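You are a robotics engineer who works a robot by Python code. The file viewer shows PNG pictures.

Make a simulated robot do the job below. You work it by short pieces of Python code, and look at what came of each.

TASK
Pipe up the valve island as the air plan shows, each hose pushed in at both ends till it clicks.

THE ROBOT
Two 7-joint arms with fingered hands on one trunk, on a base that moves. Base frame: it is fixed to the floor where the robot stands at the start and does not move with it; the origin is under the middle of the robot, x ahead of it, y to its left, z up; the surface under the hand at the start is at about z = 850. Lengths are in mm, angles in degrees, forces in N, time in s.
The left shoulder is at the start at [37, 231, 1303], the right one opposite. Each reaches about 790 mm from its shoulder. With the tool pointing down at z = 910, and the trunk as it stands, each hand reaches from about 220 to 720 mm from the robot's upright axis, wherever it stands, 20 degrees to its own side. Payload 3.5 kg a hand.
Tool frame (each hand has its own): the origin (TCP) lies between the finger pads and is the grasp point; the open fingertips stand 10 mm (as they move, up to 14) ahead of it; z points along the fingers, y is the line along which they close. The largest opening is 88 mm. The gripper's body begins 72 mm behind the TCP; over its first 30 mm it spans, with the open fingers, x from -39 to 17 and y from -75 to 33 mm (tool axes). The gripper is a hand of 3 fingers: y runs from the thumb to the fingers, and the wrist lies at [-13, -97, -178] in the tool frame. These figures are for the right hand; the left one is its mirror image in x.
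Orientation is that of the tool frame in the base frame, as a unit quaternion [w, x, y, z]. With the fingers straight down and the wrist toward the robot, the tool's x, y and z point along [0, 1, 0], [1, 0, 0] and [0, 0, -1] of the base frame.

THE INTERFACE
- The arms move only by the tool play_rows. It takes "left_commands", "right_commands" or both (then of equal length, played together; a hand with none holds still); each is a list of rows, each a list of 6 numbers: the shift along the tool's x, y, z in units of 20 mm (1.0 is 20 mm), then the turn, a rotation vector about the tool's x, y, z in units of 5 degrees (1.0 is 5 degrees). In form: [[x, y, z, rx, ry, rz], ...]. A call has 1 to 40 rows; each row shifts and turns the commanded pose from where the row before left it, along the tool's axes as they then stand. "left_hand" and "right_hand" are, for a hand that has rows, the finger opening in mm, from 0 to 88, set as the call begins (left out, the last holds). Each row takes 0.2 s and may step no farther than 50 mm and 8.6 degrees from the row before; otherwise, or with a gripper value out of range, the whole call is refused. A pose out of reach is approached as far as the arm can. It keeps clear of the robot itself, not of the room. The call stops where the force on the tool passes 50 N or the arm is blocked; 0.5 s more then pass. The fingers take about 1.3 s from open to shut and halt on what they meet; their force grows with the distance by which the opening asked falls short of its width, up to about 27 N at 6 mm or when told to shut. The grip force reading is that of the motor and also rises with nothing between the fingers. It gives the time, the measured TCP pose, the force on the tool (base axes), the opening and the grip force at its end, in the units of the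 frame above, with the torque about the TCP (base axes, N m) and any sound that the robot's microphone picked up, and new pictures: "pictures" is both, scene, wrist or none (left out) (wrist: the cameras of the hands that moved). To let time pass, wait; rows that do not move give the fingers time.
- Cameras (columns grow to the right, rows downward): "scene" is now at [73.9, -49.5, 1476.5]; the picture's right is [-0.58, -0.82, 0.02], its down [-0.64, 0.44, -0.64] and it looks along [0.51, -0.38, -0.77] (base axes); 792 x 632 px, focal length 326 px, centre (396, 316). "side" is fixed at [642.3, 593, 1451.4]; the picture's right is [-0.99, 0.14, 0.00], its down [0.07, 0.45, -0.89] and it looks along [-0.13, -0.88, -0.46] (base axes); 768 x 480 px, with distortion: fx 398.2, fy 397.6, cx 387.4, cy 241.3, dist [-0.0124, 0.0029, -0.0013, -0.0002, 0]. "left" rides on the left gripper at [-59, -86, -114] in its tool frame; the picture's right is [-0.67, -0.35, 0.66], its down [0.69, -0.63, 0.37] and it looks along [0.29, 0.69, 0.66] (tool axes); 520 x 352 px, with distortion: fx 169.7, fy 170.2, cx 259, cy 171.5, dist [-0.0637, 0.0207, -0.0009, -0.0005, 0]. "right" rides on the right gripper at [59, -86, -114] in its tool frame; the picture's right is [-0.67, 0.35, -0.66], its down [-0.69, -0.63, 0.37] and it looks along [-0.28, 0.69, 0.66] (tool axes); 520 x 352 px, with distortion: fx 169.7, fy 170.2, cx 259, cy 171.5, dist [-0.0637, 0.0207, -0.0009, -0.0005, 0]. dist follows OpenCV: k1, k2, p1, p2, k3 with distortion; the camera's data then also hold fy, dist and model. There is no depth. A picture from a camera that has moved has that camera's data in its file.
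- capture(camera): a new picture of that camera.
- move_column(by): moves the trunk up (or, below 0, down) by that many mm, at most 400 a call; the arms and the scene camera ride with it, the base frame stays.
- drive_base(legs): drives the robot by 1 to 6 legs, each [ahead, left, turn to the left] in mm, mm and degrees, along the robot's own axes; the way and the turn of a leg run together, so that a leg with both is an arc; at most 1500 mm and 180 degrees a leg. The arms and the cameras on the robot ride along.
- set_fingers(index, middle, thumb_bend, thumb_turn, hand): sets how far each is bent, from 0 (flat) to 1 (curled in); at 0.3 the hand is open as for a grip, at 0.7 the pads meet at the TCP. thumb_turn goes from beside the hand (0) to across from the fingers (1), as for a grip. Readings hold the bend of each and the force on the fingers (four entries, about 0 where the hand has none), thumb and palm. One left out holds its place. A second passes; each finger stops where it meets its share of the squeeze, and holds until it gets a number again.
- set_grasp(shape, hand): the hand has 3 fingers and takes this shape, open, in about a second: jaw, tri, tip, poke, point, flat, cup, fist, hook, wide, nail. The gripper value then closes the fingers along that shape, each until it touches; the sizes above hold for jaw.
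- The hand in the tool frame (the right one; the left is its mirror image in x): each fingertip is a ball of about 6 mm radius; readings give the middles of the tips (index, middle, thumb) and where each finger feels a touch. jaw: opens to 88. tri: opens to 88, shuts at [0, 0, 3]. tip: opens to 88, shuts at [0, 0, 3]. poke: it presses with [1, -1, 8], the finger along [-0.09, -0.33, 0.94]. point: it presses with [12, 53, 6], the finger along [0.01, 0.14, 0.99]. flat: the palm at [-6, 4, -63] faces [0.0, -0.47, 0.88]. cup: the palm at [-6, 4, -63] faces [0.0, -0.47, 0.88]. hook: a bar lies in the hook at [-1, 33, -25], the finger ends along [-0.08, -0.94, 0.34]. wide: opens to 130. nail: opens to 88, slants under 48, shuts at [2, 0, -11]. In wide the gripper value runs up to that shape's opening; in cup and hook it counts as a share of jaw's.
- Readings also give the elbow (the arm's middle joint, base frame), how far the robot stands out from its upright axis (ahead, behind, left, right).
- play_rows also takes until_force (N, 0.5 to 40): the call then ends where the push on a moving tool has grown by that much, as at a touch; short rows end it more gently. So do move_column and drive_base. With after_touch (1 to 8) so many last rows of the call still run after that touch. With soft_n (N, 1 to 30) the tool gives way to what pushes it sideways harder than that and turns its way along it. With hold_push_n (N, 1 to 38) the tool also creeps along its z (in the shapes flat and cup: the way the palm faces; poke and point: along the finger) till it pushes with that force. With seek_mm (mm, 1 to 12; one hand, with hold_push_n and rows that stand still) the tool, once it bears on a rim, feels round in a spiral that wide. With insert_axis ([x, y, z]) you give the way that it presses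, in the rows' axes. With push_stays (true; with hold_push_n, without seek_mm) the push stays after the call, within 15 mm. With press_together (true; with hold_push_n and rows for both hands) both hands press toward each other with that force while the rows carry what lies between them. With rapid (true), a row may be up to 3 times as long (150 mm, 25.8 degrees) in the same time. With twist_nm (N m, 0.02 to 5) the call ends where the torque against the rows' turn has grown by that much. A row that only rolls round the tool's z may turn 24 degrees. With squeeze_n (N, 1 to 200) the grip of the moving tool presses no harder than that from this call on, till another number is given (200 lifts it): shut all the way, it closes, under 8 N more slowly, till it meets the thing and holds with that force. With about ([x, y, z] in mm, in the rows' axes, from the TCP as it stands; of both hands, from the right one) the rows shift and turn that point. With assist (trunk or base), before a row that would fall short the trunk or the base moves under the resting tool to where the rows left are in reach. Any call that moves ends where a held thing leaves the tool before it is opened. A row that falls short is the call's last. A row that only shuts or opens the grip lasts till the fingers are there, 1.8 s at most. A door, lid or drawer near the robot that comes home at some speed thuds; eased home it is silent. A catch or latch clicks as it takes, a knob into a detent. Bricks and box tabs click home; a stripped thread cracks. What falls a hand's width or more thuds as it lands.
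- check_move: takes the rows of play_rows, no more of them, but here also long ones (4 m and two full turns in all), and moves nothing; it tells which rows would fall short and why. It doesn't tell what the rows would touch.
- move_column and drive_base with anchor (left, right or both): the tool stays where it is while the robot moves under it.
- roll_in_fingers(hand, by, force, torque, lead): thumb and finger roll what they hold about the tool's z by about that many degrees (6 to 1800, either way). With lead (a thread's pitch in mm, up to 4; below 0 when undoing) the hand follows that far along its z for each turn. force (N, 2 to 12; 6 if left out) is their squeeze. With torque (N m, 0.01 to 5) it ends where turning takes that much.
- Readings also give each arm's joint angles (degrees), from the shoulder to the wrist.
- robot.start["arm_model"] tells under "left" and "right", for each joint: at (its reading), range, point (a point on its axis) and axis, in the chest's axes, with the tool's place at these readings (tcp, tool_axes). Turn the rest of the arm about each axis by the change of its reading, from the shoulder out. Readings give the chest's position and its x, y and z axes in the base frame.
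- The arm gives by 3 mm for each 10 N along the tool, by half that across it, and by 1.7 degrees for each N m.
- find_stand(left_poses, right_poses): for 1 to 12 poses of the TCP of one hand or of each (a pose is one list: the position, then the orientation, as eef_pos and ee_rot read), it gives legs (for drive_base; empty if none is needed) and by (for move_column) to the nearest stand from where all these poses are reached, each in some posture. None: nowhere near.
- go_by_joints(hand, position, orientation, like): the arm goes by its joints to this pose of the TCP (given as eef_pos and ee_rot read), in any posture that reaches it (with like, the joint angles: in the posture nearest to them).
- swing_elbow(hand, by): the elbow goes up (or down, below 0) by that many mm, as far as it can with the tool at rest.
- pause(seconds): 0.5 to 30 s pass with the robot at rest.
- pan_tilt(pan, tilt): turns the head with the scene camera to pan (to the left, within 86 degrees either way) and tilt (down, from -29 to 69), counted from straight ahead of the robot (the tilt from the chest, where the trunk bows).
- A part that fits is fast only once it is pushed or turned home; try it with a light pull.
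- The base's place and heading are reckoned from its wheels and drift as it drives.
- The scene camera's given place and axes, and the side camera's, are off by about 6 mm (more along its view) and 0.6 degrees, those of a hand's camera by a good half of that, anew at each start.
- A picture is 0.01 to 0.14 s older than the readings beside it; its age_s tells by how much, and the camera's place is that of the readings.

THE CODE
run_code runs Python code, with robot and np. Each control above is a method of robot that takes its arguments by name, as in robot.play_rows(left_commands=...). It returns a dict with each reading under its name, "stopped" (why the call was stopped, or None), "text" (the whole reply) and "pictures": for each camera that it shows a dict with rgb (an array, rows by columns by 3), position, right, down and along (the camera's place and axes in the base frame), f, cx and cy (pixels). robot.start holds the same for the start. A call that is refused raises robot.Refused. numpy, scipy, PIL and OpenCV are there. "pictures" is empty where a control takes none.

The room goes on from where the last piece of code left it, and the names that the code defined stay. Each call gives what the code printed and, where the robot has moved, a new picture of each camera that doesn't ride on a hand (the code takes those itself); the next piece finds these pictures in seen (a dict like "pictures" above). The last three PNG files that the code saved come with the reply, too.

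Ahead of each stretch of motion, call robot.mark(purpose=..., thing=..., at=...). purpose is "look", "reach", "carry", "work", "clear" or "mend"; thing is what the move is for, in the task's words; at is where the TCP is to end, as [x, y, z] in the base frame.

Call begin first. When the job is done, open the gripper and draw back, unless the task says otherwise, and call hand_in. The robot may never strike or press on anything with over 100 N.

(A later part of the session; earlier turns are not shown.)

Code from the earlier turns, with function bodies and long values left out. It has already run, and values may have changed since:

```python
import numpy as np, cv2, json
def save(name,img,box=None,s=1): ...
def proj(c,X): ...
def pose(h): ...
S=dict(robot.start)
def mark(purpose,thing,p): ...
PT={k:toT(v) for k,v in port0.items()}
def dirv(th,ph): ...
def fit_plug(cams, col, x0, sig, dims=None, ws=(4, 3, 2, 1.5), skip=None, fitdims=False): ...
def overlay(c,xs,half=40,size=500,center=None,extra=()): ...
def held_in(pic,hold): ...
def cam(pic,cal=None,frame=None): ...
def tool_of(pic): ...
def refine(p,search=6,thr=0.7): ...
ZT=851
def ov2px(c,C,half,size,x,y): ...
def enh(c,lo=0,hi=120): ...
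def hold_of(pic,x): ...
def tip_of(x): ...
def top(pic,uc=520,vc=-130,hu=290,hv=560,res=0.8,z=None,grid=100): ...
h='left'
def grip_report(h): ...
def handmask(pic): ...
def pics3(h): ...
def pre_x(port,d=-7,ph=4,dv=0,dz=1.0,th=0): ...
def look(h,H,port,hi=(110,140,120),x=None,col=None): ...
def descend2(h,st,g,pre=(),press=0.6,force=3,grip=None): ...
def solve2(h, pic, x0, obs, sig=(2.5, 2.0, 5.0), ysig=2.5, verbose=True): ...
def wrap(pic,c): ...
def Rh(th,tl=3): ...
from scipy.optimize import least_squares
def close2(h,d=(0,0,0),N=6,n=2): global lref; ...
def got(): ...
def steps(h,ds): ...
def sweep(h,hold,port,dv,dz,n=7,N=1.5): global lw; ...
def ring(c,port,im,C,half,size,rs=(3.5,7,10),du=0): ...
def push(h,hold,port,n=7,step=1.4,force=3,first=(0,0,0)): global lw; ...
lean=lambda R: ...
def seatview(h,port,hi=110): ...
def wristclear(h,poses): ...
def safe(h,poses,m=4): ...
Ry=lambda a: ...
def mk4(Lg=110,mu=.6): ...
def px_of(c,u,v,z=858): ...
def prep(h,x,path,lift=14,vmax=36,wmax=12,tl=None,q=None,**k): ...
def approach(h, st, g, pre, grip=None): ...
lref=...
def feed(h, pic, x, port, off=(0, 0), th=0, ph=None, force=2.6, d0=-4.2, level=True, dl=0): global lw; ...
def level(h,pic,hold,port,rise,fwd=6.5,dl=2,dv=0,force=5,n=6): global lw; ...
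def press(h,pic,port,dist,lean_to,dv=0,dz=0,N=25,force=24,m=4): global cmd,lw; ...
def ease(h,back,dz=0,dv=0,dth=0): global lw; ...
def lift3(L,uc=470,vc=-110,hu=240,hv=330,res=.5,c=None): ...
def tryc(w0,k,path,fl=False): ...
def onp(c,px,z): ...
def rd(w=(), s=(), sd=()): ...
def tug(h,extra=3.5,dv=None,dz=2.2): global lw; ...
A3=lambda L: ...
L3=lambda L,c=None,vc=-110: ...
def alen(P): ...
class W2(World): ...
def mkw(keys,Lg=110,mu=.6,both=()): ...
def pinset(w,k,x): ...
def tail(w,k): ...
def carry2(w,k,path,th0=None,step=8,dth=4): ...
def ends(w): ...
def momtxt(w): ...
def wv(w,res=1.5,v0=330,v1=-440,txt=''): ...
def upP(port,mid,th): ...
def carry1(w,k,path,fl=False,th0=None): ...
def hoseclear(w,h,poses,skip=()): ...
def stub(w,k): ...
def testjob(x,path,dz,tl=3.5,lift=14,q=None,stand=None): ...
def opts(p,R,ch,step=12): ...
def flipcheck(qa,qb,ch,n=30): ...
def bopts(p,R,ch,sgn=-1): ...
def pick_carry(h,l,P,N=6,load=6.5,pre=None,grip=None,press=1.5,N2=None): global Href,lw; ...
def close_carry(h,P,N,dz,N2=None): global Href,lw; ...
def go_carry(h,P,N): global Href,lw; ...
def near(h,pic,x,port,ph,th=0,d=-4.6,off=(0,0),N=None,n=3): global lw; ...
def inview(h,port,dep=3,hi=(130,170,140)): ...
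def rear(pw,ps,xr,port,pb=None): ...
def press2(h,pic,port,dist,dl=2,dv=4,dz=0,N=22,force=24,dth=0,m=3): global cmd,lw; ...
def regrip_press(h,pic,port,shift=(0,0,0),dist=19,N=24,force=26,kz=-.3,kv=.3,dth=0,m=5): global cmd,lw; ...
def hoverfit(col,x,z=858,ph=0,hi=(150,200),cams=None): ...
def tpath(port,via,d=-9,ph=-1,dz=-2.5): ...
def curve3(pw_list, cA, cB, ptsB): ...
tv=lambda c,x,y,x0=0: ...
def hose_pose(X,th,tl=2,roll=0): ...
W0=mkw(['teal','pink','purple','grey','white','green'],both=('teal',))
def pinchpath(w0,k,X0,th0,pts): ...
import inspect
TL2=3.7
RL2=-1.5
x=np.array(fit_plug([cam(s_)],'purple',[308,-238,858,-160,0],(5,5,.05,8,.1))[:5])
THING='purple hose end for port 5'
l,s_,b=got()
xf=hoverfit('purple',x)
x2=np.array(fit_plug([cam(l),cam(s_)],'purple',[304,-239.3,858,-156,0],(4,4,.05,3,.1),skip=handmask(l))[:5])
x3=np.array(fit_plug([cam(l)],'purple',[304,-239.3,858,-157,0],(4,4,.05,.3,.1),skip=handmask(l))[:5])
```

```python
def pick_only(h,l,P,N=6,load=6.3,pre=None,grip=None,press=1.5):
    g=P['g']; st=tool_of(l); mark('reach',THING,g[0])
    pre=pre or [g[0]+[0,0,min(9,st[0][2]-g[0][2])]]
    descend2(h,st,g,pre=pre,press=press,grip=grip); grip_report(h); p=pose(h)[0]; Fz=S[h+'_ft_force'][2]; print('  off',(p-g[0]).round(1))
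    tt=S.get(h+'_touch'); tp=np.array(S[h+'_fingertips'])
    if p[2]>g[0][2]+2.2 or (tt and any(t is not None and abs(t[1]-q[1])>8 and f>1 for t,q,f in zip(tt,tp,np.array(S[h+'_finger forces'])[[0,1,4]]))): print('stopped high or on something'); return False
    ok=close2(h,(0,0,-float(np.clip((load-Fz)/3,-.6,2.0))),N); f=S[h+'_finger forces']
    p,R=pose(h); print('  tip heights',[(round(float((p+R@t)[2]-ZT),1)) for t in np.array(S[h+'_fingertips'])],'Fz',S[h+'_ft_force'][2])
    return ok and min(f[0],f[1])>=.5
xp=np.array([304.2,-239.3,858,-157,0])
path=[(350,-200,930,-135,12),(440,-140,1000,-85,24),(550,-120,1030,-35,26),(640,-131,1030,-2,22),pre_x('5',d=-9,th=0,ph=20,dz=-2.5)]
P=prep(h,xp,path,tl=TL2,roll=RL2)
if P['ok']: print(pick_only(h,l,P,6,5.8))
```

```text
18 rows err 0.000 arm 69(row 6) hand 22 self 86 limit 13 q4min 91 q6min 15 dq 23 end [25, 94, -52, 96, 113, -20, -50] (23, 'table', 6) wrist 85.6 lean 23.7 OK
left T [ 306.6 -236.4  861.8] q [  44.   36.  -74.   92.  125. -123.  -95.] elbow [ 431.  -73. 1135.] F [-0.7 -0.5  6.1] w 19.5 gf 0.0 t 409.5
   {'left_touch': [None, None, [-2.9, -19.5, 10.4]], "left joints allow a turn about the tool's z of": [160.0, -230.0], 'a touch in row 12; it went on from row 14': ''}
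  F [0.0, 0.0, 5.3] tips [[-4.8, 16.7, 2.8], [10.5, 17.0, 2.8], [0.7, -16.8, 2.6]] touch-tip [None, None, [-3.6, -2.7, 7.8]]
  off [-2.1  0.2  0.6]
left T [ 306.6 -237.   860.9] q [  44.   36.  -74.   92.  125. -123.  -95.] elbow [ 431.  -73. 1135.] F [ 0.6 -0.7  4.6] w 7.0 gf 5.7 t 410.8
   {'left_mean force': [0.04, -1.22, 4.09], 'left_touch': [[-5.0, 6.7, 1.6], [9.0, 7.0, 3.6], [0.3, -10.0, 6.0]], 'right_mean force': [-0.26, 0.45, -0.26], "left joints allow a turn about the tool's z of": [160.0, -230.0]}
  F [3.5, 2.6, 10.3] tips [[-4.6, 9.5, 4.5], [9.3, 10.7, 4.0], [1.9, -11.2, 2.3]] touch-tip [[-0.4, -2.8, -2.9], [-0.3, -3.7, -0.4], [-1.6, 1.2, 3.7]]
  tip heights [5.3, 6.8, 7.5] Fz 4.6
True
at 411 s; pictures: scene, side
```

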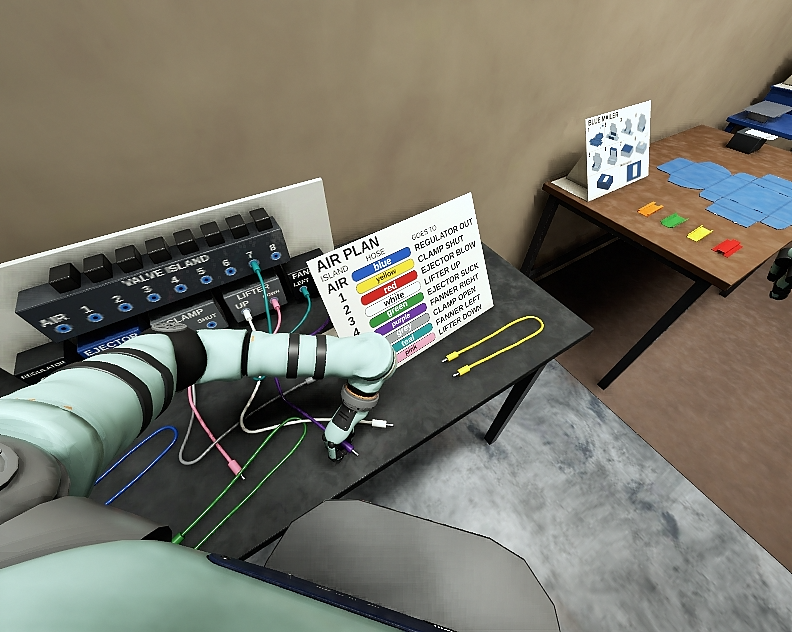

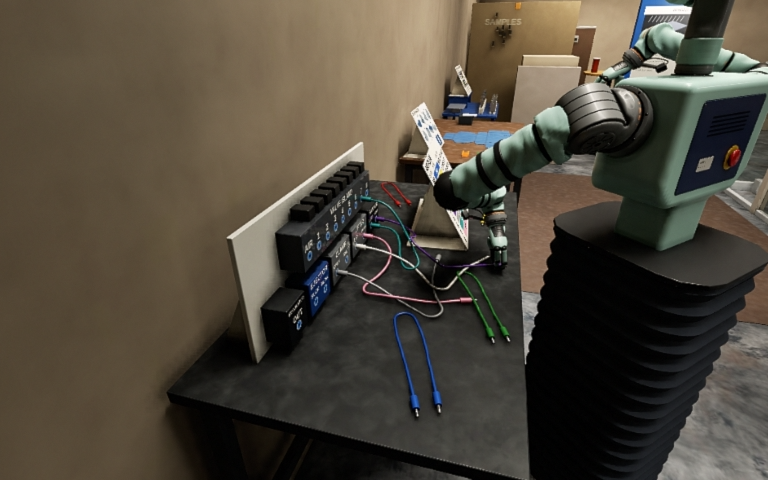

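```python
refine(lref); s_=wrap(seen['scene'],'scene'); refine(s_); xr=held_in(lref,P['H']); print(xr.round(1), P['H']['C'].round(1))
save('a.png',np.hstack([overlay(enh(cam(lref),0,130),[xr],35,700),overlay(enh(cam(s_),0,200),[xr],35,700)]))
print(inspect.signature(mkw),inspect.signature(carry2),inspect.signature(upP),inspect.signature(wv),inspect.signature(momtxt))
```

```text
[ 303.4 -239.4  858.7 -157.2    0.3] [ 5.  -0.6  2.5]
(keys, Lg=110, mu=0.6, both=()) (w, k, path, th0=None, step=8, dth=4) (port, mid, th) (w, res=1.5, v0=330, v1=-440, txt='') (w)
at 411 s; pictures: a.png
```

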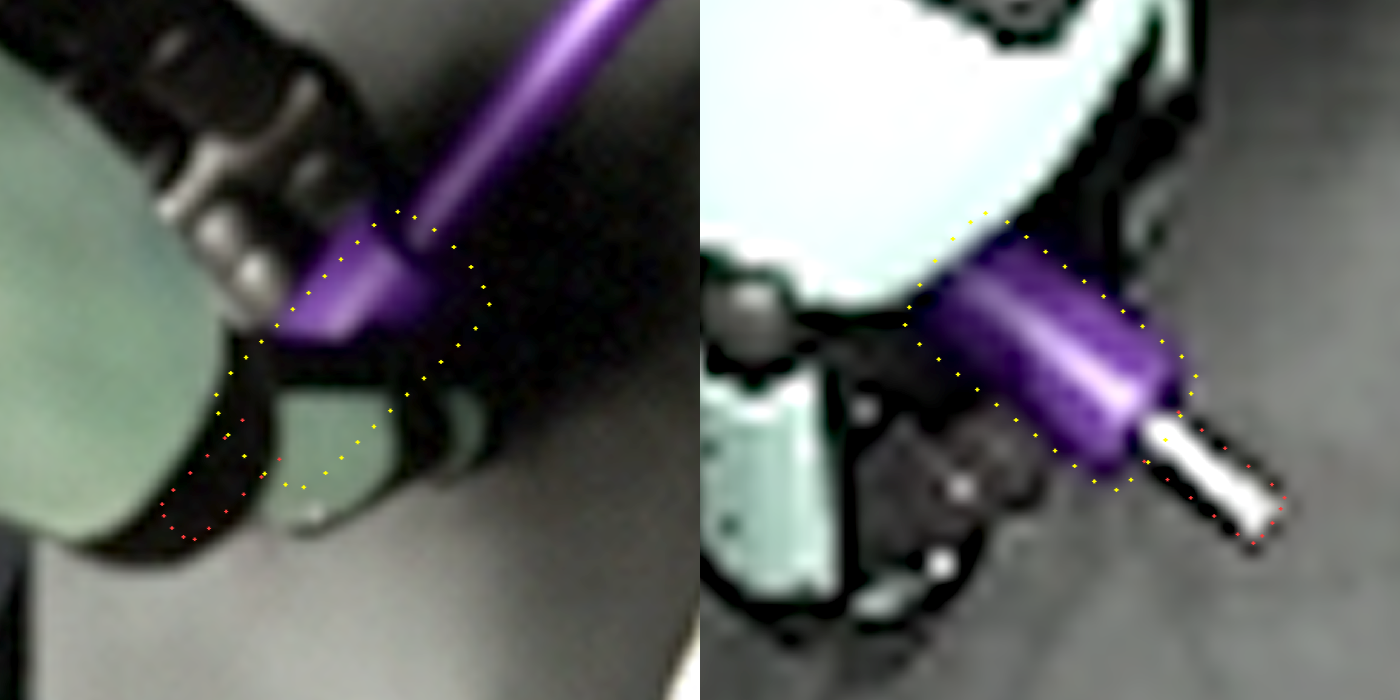

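```python
go_carry(h,P,6); print(S.get('heard'))
```

```text
left T [ 667.1 -130.5 1014.3] q [ 16.  91. -39.  95. 111. -25. -49.] elbow [ 438.  167. 1300.] F [-0.4 -0.2 -1.4] w 6.4 gf 6.5 t 414.9
   {'left_touch': [[-5.3, 6.7, 2.3], [8.4, 6.2, 2.5], [0.4, -7.1, 2.0]], "left joints allow a turn about the tool's z of": [220.0, 0.0]}
  F [4.5, 2.3, 6.7] tips [[-4.8, 11.5, 4.0], [8.9, 10.2, 2.7], [0.7, -11.0, 2.8]] touch-tip [[-0.5, -4.8, -1.7], [-0.5, -4.0, -0.2], [-0.3, 3.9, -0.8]]
None
at 415 s; pictures: scene, side
```

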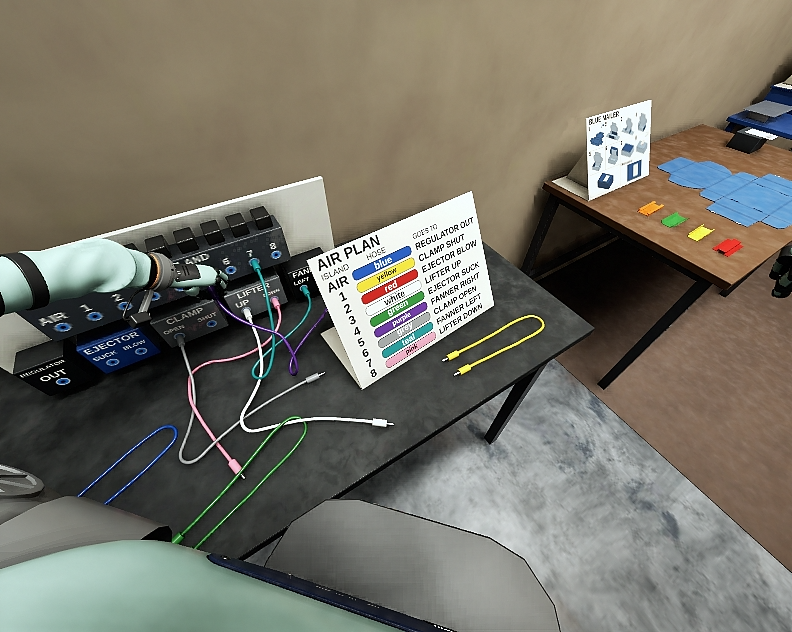

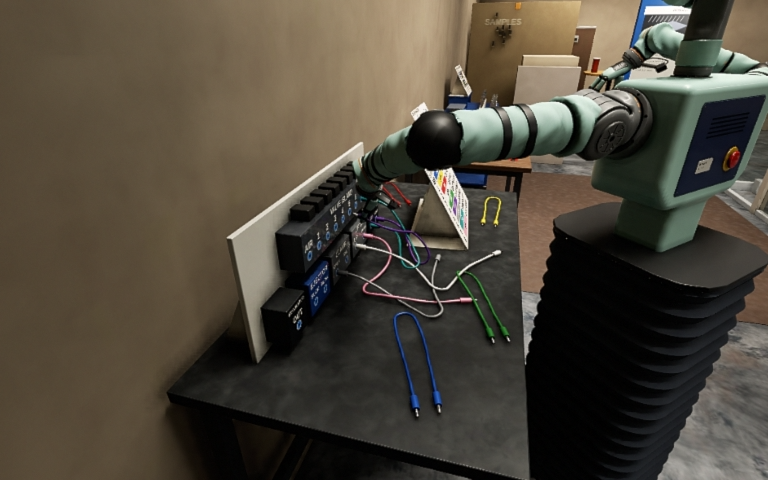

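```python
l,s_,b=got(); port='5'; H=P['H']; x0=look(h,H,port)
```

```text
nominal [ 674.  -131.5 1013.7   -0.3   19.5] tip [-7.6 -0.6 -5. ]
at 415 s; pictures: a.png, b.png
```

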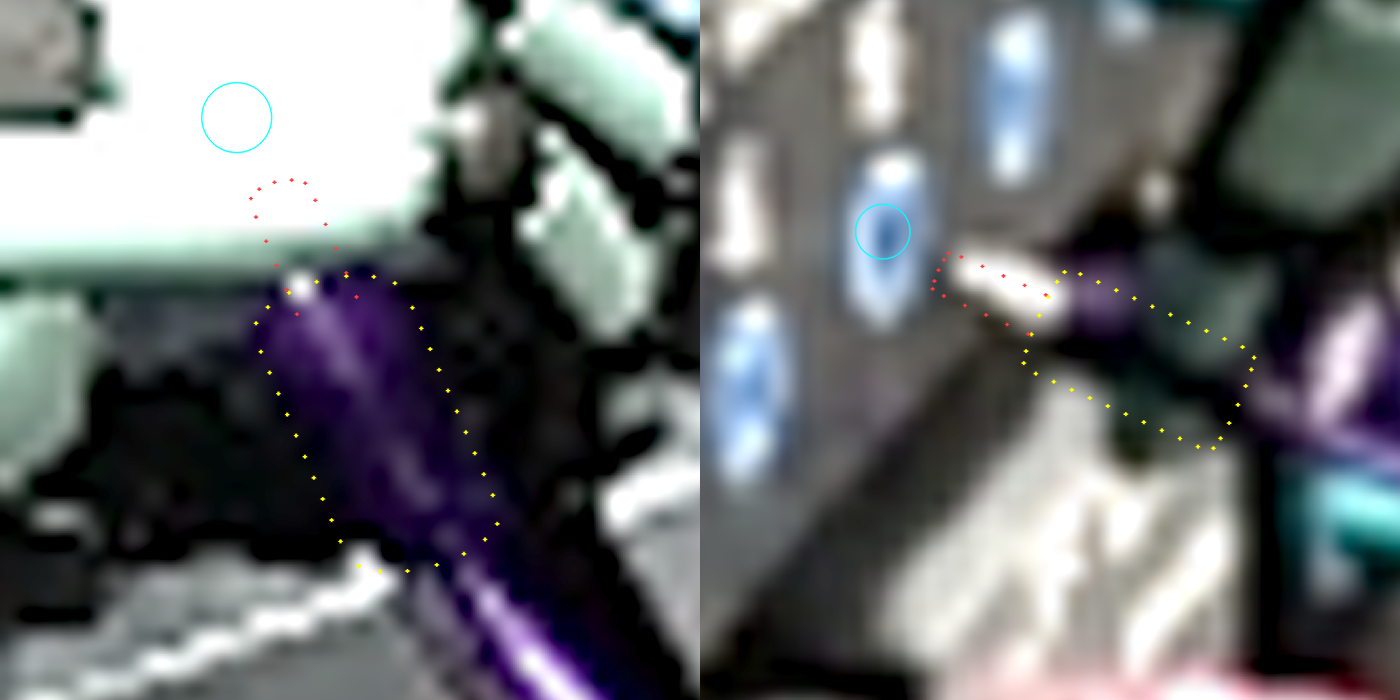

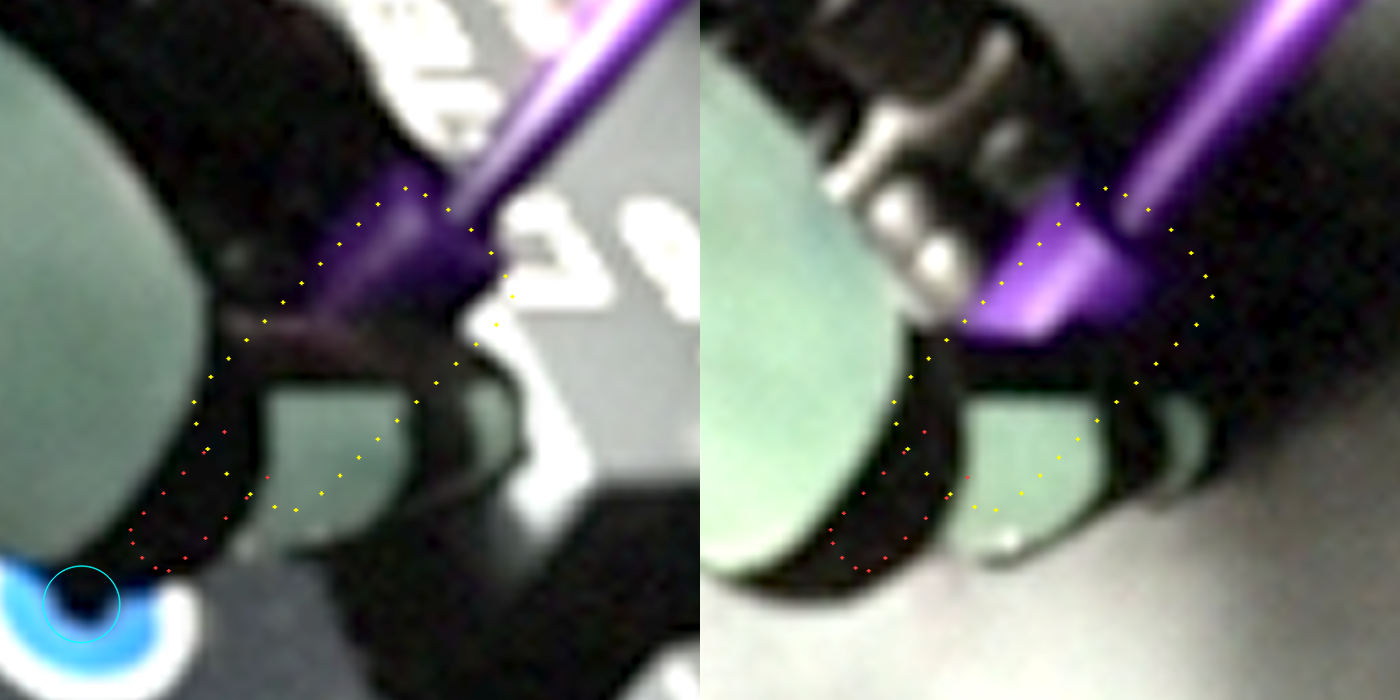

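```python
obs=rd(w=[('pt',449,220,-13,.5)],s=[('ln',325,320,.8),('ln',415,505,.9)],sd=[('pt',250,262,28,.9),('ln',310,283,.6),('ln',360,299,.7)])
x=solve2(h,l,x0,obs,sig=(3.5,2.5,15)); print((tip_of(x)-PT[port]).round(1)); _=look(h,H,port,x=x)
```

```text
x [ 671.5 -131.7 1015.1    4.    22.4] d [-2.5 -0.2  1.4  4.2  2.9] tip sd [0.5 0.9 0.7] res [-0.5  0.9  0.2 -0.3 -0.6 -0.4  0.4  0.5 -0.5  1.2 -0.4 -0.   1.2]
[-10.6   1.1  -2.3]
nominal [ 674.  -131.5 1013.7   -0.3   19.5] tip [-7.6 -0.6 -5. ]
at 415 s; pictures: a.png, b.png
```

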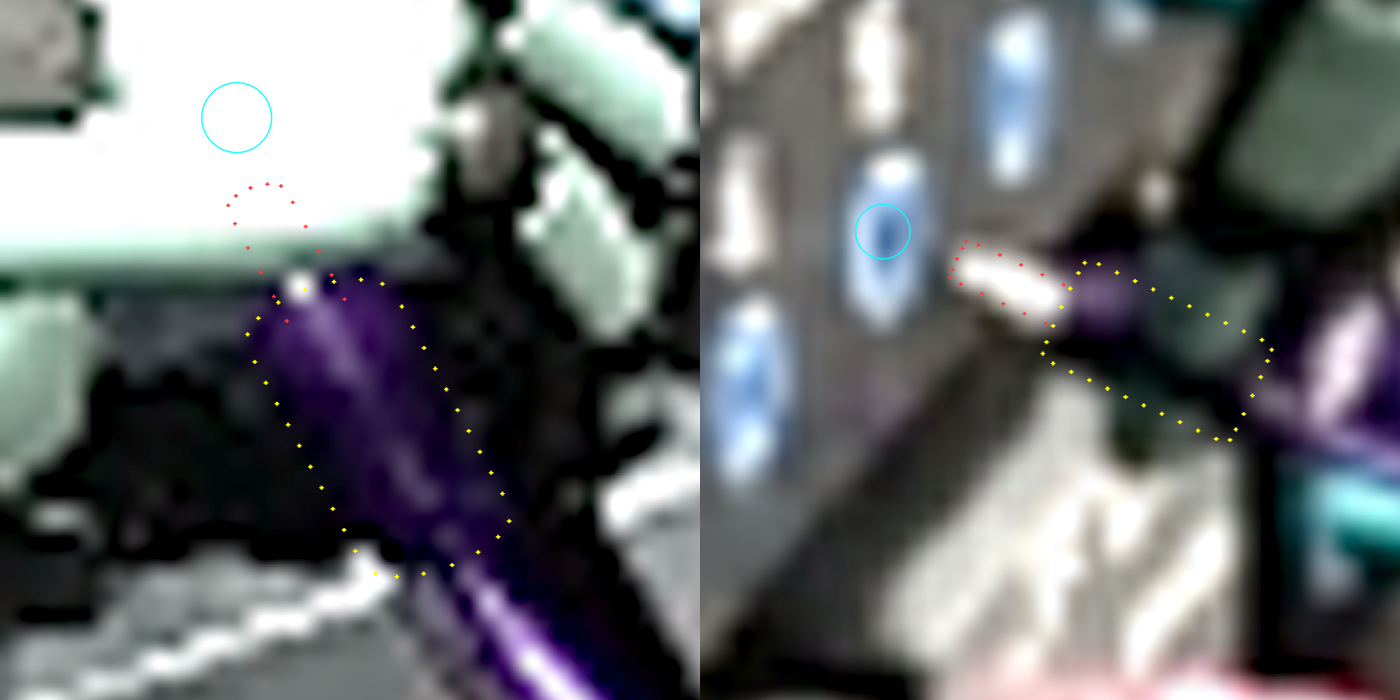

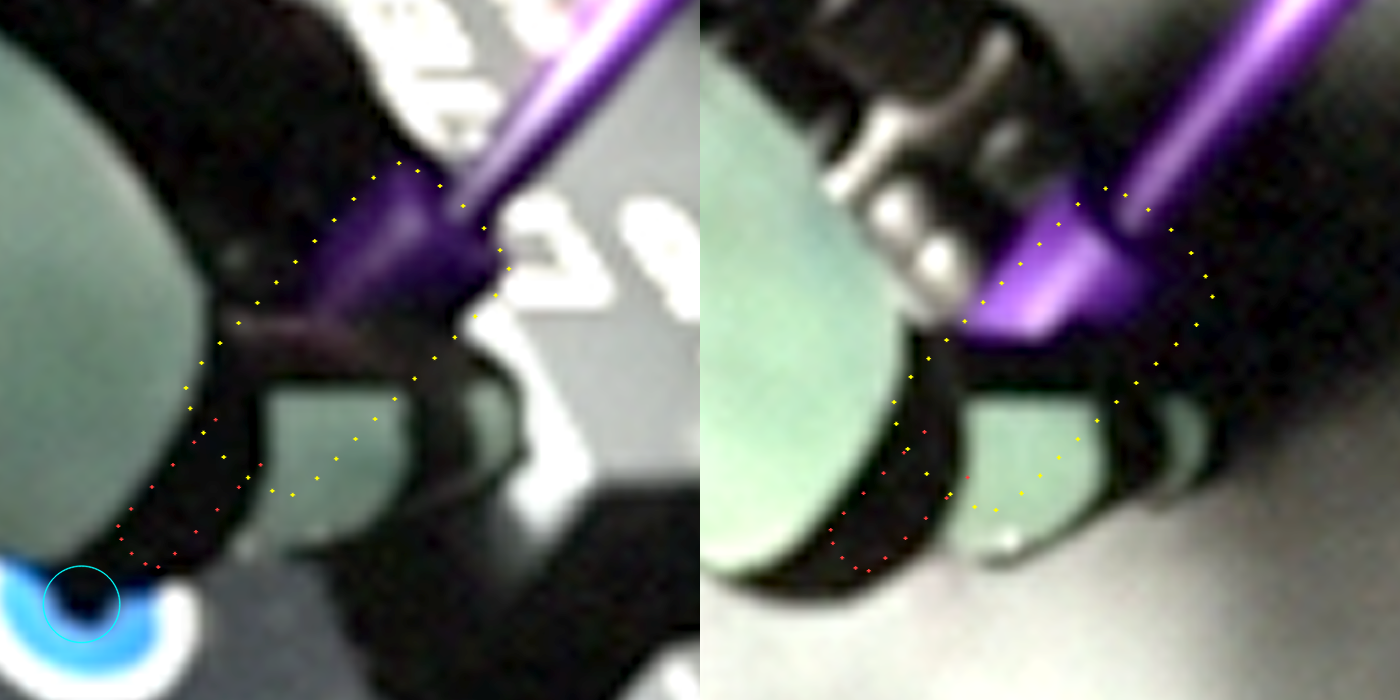

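```python
mark('work','purple hose into port 5',PT[port]+[-25,0,0])
hold=near(h,l,x,port,9,th=0,d=-5.2,off=(0,-.3))
```

```text
clear (16, 'island', 3) wrist 66.6 
left T [ 670.9 -130.4 1023.1] q [ 22.  85. -37.  82. 135. -50. -56.] elbow [ 449.  151. 1286.] F [ 0.5 -0.3 -0.4] w 7.1 gf 1.9 t 417.3
   {'left_touch': [None, None, [0.9, -8.2, -17.1]], "left joints allow a turn about the tool's z of": [200.0, -20.0]}
  F [0.4, 0.0, 0.4] tips [[-5.1, 6.2, 2.2], [9.1, 9.0, 3.1], [1.0, -4.9, 1.3]] touch-tip [None, None, [-0.1, -3.3, -18.4]]
at 417 s; pictures: scene, side
```

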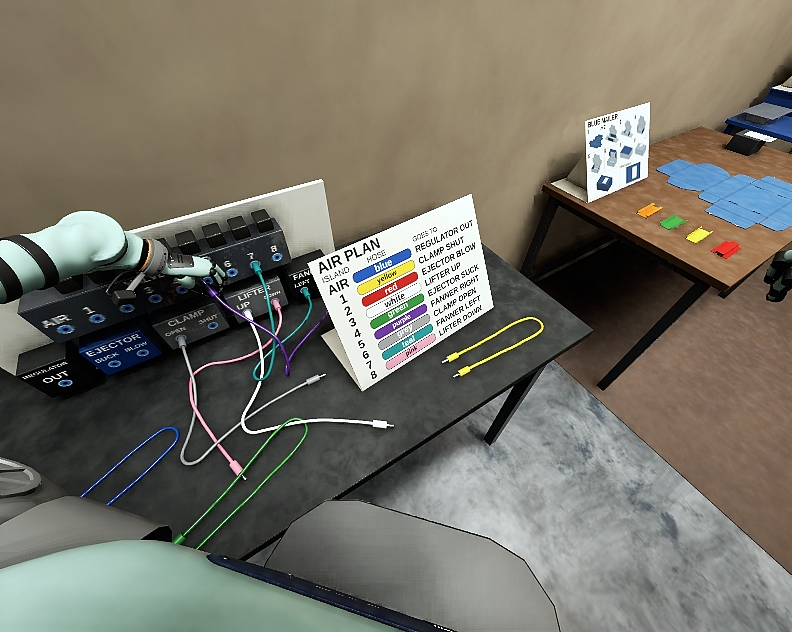

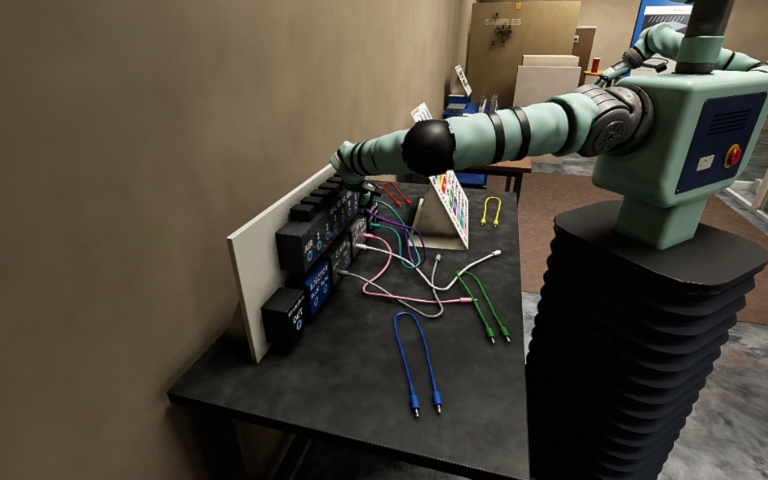

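```python
l,s_,b=got(); x0=look(h,hold,port); print(lean(pose(h)[1]))
```

```text
nominal [ 674.9 -130.9 1023.5    0.3    9.2] tip [-5.4  0.2 -0.1]
9.740230898384159
at 417 s; pictures: a.png, b.png
```

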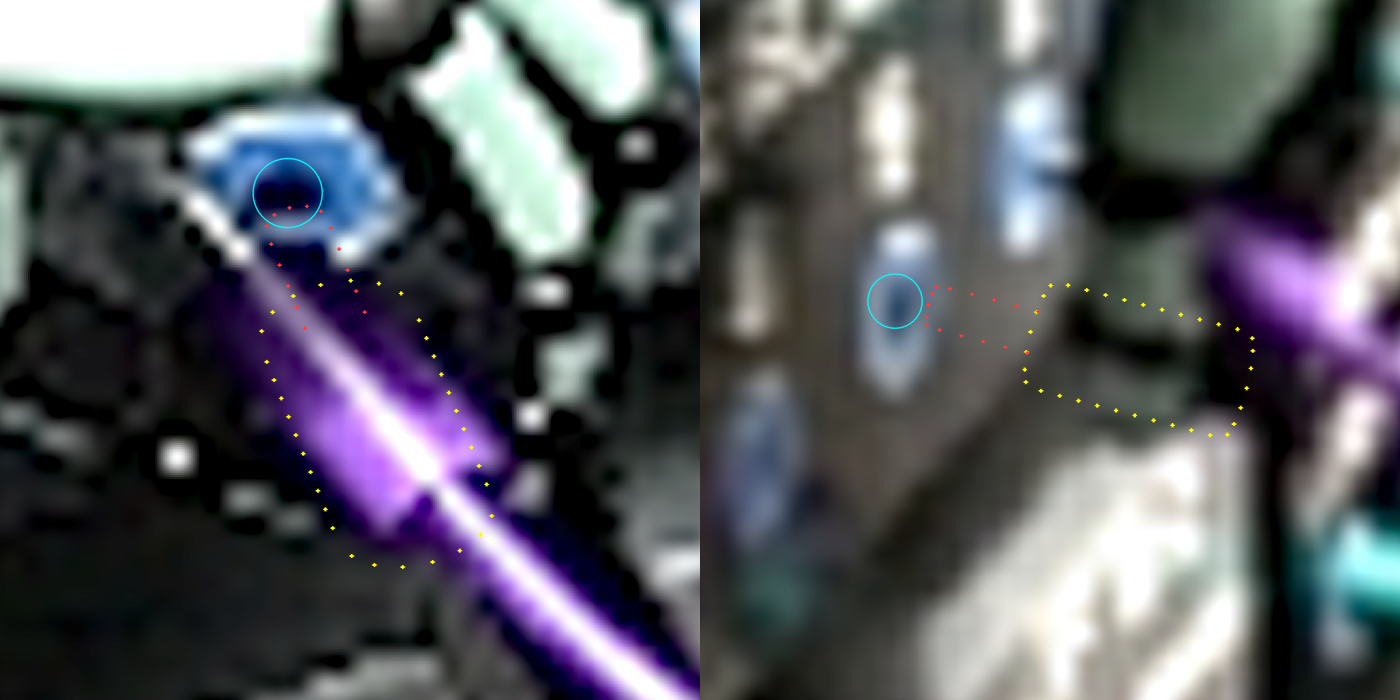

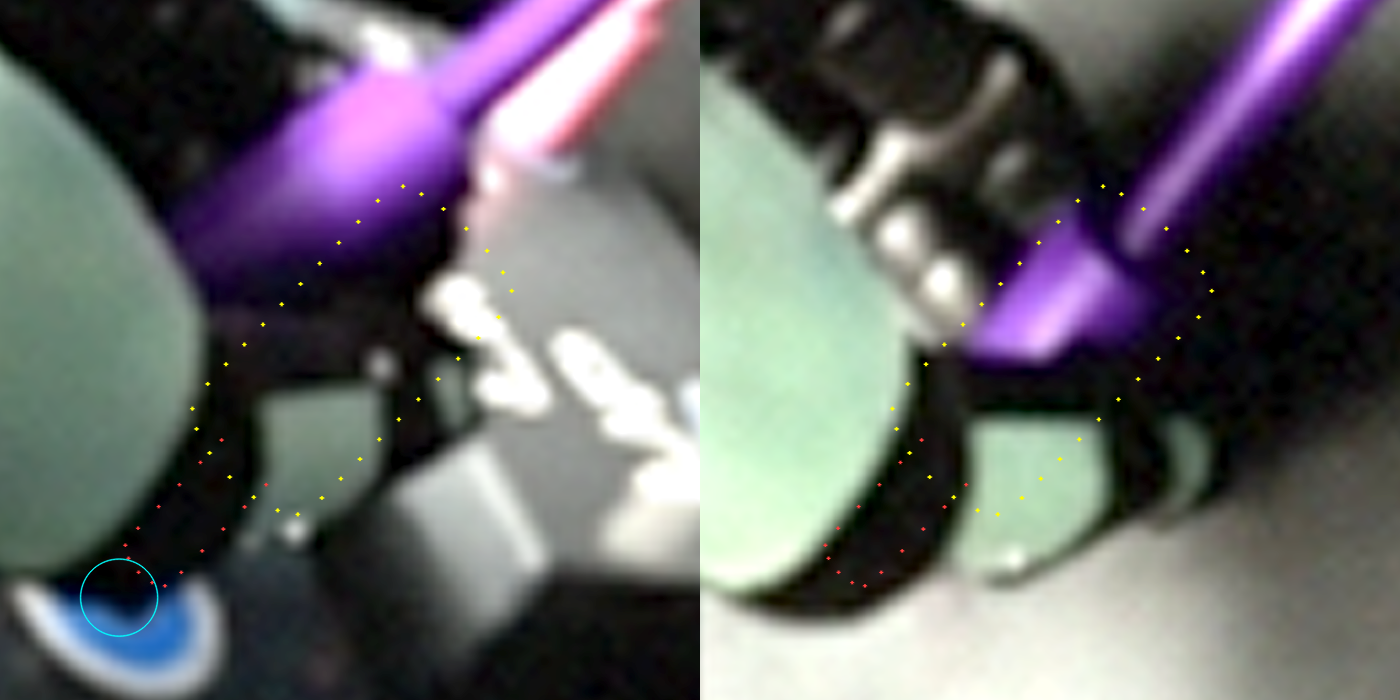

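```python
c0=np.array([670,-131,1036.]); ex=[(PT[port],3.5),(PT['6'],3.5)]
def crop(pic,C,hf,hi,xs=[],n=700): return overlay(enh(cam(pic),0,hi),xs,hf,n,center=np.array(C,float),extra=ex)
pics=pics3(h); print(type(pics),len(pics))
l2,s2,b2=pics
save('a.png',np.hstack([crop(s2,c0+[8,0,0],45,170),crop(b2,c0,55,130)]))
save('b.png',np.hstack([crop(l2,c0,45,130),crop(l2,c0,120,130)]))
print(S[h+'_fingertips'],S[h+'_finger forces'],S.get(h+'_touch')); print([k for k in S.keys()])
```

```text
<class 'list'> 3
[[-5.1, 6.2, 2.2], [9.1, 9.0, 3.1], [1.0, -4.9, 1.3]] [0.4, 0.0, 0.1, 0.0, 0.4, 0.0] [None, None, [0.9, -8.2, -17.1]]
['stopped', 'text', 't', 'left_eef_pos', 'left_ee_rot', 'left_ft_force', 'left_moment', 'left_gripper_width', 'left_grip_force', 'left_shape', 'left_bend', 'left_finger forces', 'left_fingertips', 'left_joint angles', 'left_elbow', 'right_eef_pos', 'right_ee_rot', 'right_ft_force', 'right_moment', 'right_gripper_width', 'right_grip_force', 'right_shape', 'right_bend', 'right_finger forces', 'right_fingertips', 'right_joint angles', 'right_elbow', 'trunk travel left (down, up)', 'robot x, y, heading', 'stands out', 'chest position', 'chest axes', 'head pan, tilt', 'pictures', 'arm_model', 'left_touch', "left joints allow a turn about the tool's z of"]
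at 418 s; pictures: a.png, b.png
```

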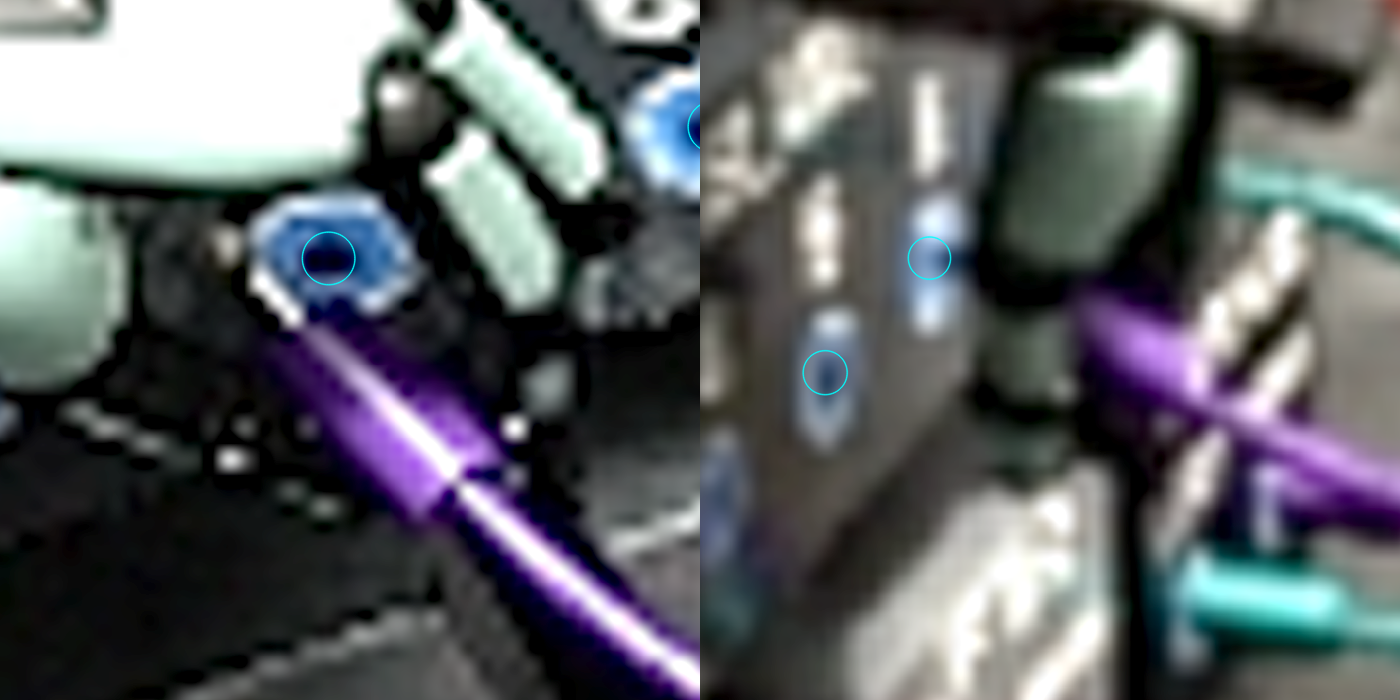

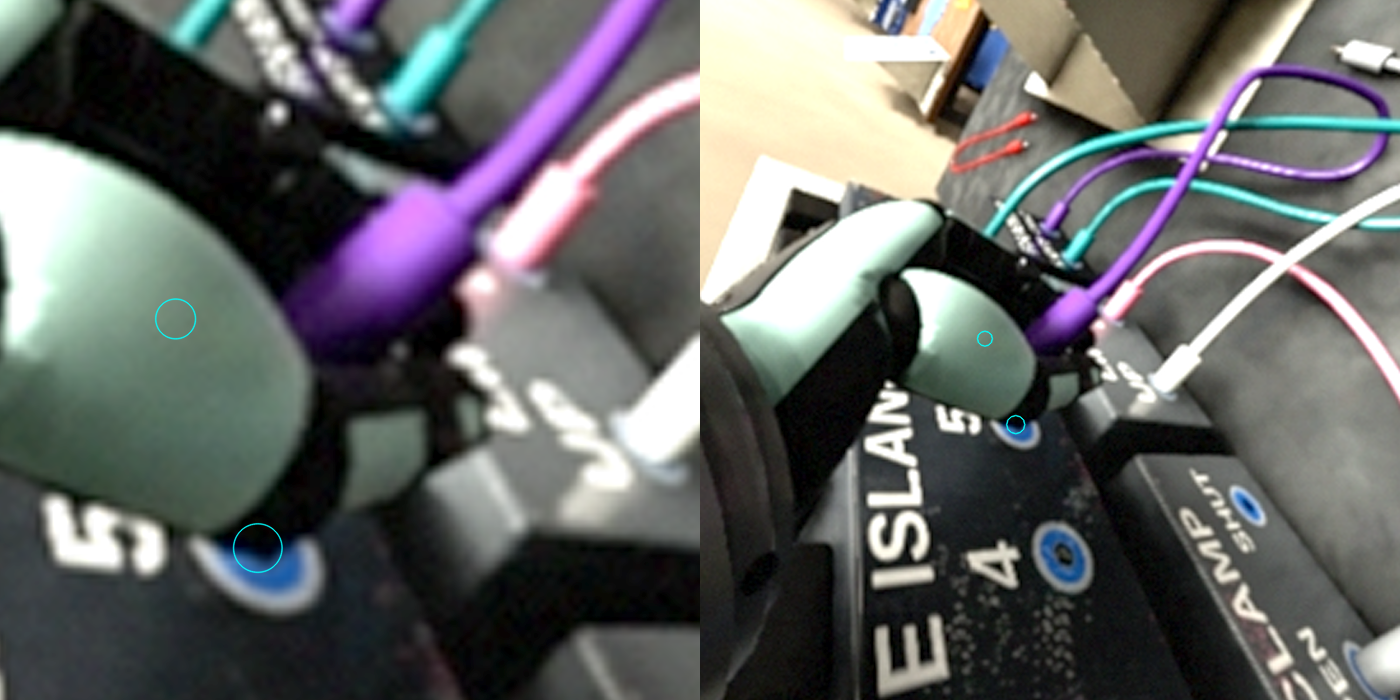

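```python
def solve_free(x0,obs):
    def res(x):
        a=dirv(x[3],x[4]); r=list((x-x0)/[30,30,30,60,60])
        for o in obs:
            c=o[1]; k=np.linalg.norm(x[:3]-c['position'])/c['f']
            if o[0]=='pt': r+=list((proj(c,x[:3]+o[2]*a)[0]-o[3])*k/o[4])
            else: A,B=proj(c,np.array([x[:3],x[:3]+10*a])); t=(B-A)/np.linalg.norm(B-A); r.append((t[0]*(o[2][1]-A[1])-t[1]*(o[2][0]-A[0]))*k/o[3])
        return np.array(r)
    s=least_squares(res,np.array(x0,float)); Cv=np.linalg.inv(s.jac.T@s.jac); print('x',s.x.round(1),'sd',np.sqrt(np.diag(Cv)).round(1),'res',s.fun[5:].round(1)); return s.x
def ob(pic,C,hf,L,n=700):
    c=cam(pic); o=[]
    for e in L:
        px=np.array(ov2px(c,np.array(C,float),hf,n,e[1],e[2]),float); o.append(('pt',c,e[3],px,e[4]) if e[0]=='pt' else ('ln',c,px,e[3]))
    return o
obs=ob(s2,c0+[8,0,0],45,[('pt',462,490,-13,.8),('ln',305,338,.7),('ln',255,280,1)])+ob(b2,c0,55,[('pt',505,385,-13,1.2),('ln',405,325,.8)])+ob(l2,c0,45,[('pt',445,215,-13,.7),('ln',320,322,.8)])
xc=solve_free(np.array([668,-131,1036,20,25.]),obs); hc=hold_of(l2,xc); print(hc['C'].round(1),hc['a'].round(2),'tip-port',(tip_of(xc)-PT[port]).round(1))
save('a.png',np.hstack([crop(s2,c0+[8,0,0],45,170,[xc],600),crop(b2,c0,55,130,[xc],600),crop(l2,c0,45,130,[xc],600)]))
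```

```text
x [ 659.1 -132.7 1038.9   22.6   35.8] sd [0.5 0.4 0.5 2.1 3.2] res [-0.1  1.  -0.4  0.5 -2.4 -1.1  0.4  0.2 -1.  -0.3]
[ -9.7   3.  -17.3] [ 0.8 -0.3 -0.5] tip-port [-27.9   7.1  27.3]
at 418 s; pictures: a.png
```

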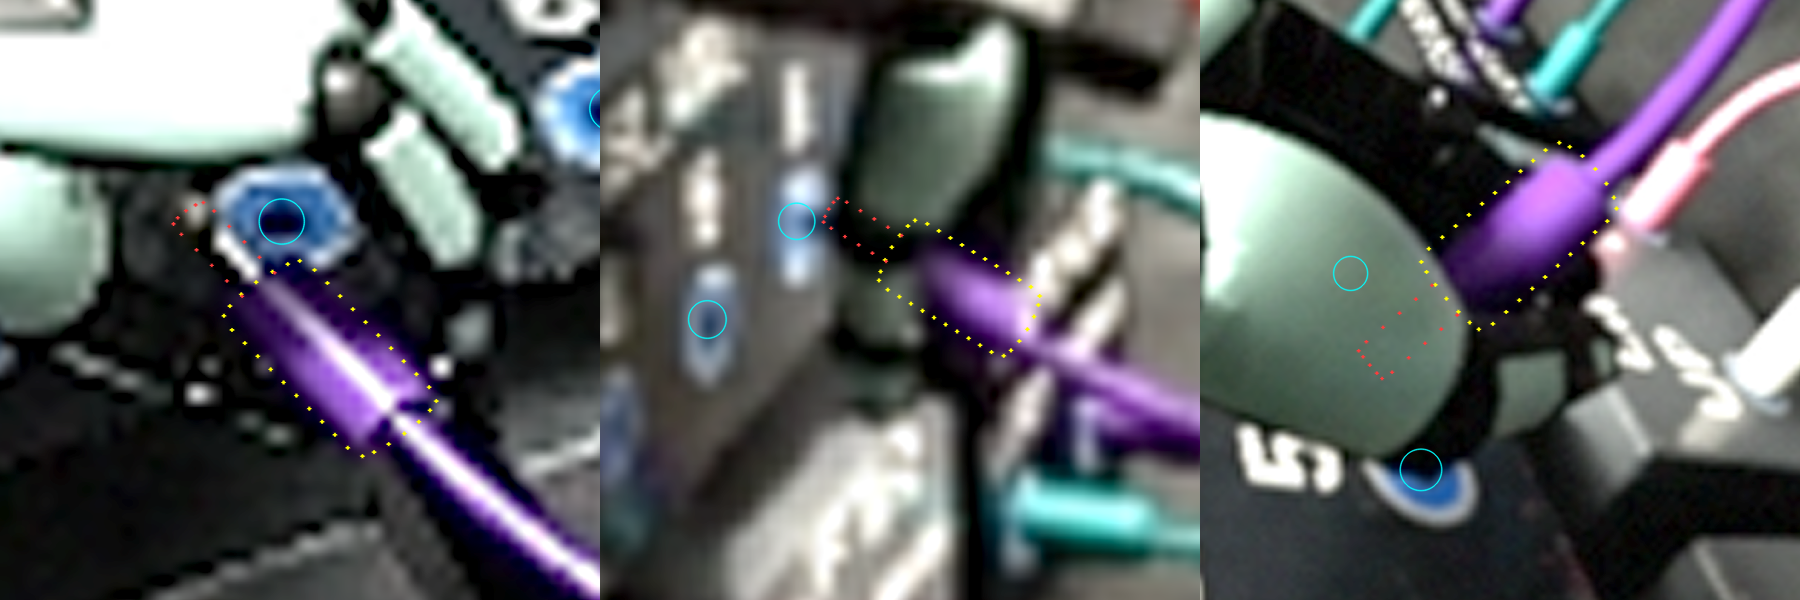

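```python
save('a.png',np.hstack([top(s2,480,-110,250,330,.75),top(b2,480,-110,250,330,.75)]))
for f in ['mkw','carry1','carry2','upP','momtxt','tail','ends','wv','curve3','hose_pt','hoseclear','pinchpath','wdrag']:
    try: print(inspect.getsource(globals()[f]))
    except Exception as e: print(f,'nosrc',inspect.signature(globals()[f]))
print(type(W0),[a for a in dir(W0) if not a.startswith('_')])
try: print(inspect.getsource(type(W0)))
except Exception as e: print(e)
```

```text
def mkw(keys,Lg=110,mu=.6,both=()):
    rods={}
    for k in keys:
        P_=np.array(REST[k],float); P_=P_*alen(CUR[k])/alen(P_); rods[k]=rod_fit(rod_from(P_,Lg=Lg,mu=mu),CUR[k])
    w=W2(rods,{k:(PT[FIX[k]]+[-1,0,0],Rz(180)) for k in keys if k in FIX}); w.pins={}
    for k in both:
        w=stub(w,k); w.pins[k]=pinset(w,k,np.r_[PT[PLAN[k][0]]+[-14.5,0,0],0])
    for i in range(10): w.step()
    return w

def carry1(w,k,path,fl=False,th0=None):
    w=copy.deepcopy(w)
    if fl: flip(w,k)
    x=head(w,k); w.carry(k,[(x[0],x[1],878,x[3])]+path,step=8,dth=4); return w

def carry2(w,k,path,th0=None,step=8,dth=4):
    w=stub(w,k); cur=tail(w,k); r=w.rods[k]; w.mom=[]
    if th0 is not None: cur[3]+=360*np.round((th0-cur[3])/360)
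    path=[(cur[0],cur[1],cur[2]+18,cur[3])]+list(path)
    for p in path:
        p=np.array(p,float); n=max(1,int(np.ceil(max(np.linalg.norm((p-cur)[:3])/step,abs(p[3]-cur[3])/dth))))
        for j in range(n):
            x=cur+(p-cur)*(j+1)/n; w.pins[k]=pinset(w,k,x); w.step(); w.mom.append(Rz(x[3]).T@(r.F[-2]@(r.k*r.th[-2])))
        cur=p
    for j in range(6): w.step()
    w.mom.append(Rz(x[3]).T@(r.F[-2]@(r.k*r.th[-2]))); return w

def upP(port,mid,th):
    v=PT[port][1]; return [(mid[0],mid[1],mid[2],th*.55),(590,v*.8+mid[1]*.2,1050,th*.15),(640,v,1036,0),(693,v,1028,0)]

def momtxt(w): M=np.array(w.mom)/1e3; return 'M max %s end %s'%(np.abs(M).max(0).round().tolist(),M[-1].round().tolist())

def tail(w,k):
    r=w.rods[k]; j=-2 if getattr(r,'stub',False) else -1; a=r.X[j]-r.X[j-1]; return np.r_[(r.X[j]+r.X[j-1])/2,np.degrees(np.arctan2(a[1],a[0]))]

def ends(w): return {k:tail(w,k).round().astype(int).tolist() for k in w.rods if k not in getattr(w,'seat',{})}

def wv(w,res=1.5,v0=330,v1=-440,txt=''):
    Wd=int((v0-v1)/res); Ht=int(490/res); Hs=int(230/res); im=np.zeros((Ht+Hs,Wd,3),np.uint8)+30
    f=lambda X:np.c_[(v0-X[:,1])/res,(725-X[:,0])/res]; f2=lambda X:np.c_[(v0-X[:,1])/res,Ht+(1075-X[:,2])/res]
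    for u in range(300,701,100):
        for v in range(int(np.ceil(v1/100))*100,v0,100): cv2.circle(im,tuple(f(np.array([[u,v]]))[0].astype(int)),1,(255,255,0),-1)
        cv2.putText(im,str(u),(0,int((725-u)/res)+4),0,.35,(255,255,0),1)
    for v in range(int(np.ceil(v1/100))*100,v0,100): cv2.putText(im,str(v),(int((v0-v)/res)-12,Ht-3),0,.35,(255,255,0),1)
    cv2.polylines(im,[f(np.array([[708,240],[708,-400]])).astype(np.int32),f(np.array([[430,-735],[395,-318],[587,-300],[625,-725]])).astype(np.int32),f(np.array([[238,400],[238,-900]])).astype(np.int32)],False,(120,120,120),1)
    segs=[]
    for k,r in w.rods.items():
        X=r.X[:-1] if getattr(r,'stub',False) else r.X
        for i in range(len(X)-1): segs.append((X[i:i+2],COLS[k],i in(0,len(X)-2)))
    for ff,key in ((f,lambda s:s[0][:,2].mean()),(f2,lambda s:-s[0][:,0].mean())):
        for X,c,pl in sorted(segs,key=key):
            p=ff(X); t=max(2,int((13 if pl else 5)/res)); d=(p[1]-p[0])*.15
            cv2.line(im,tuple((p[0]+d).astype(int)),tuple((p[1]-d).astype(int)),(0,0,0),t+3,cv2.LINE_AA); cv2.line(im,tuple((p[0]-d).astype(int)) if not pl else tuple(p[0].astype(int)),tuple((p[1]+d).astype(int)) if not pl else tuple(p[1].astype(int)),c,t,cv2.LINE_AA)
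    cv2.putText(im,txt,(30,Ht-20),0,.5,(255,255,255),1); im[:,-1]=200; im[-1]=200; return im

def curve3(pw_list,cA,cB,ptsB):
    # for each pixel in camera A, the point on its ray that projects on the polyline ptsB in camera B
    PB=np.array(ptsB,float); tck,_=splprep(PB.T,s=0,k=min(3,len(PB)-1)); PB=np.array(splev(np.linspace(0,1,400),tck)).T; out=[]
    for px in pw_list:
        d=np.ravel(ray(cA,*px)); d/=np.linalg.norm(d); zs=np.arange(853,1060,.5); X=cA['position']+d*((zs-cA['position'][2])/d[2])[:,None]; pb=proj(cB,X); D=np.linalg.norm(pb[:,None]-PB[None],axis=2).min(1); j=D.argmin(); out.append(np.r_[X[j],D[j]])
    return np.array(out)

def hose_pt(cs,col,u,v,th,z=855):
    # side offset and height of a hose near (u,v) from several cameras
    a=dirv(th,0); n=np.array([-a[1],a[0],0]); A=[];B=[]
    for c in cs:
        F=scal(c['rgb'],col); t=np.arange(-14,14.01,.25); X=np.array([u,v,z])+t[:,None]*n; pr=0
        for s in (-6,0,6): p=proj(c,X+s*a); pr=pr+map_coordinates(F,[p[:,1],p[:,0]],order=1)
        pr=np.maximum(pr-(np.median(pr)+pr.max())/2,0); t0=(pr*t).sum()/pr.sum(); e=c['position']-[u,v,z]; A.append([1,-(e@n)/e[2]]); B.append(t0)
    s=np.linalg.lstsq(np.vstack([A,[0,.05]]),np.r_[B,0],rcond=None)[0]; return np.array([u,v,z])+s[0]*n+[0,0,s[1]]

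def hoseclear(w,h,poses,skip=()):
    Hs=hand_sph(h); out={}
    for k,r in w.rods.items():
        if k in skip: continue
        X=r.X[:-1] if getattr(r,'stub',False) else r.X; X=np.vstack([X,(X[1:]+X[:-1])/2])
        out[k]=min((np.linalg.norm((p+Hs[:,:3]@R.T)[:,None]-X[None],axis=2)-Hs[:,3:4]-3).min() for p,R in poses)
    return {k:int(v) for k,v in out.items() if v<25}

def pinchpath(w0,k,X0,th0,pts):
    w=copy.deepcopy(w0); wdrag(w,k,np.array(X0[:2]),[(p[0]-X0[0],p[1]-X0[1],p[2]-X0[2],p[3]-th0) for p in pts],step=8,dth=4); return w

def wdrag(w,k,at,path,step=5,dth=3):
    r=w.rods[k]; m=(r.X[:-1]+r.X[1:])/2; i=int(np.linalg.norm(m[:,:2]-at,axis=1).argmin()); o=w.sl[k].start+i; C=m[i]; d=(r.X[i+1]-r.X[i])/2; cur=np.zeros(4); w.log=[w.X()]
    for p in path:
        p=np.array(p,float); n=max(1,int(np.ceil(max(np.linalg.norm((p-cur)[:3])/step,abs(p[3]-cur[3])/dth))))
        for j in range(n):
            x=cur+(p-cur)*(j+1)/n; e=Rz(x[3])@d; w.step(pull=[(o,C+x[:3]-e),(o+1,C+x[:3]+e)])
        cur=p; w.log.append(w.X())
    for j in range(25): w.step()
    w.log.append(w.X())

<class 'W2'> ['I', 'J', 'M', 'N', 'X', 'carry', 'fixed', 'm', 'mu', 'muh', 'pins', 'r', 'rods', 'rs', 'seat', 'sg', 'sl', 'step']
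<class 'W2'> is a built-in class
at 418 s; pictures: a.png
```

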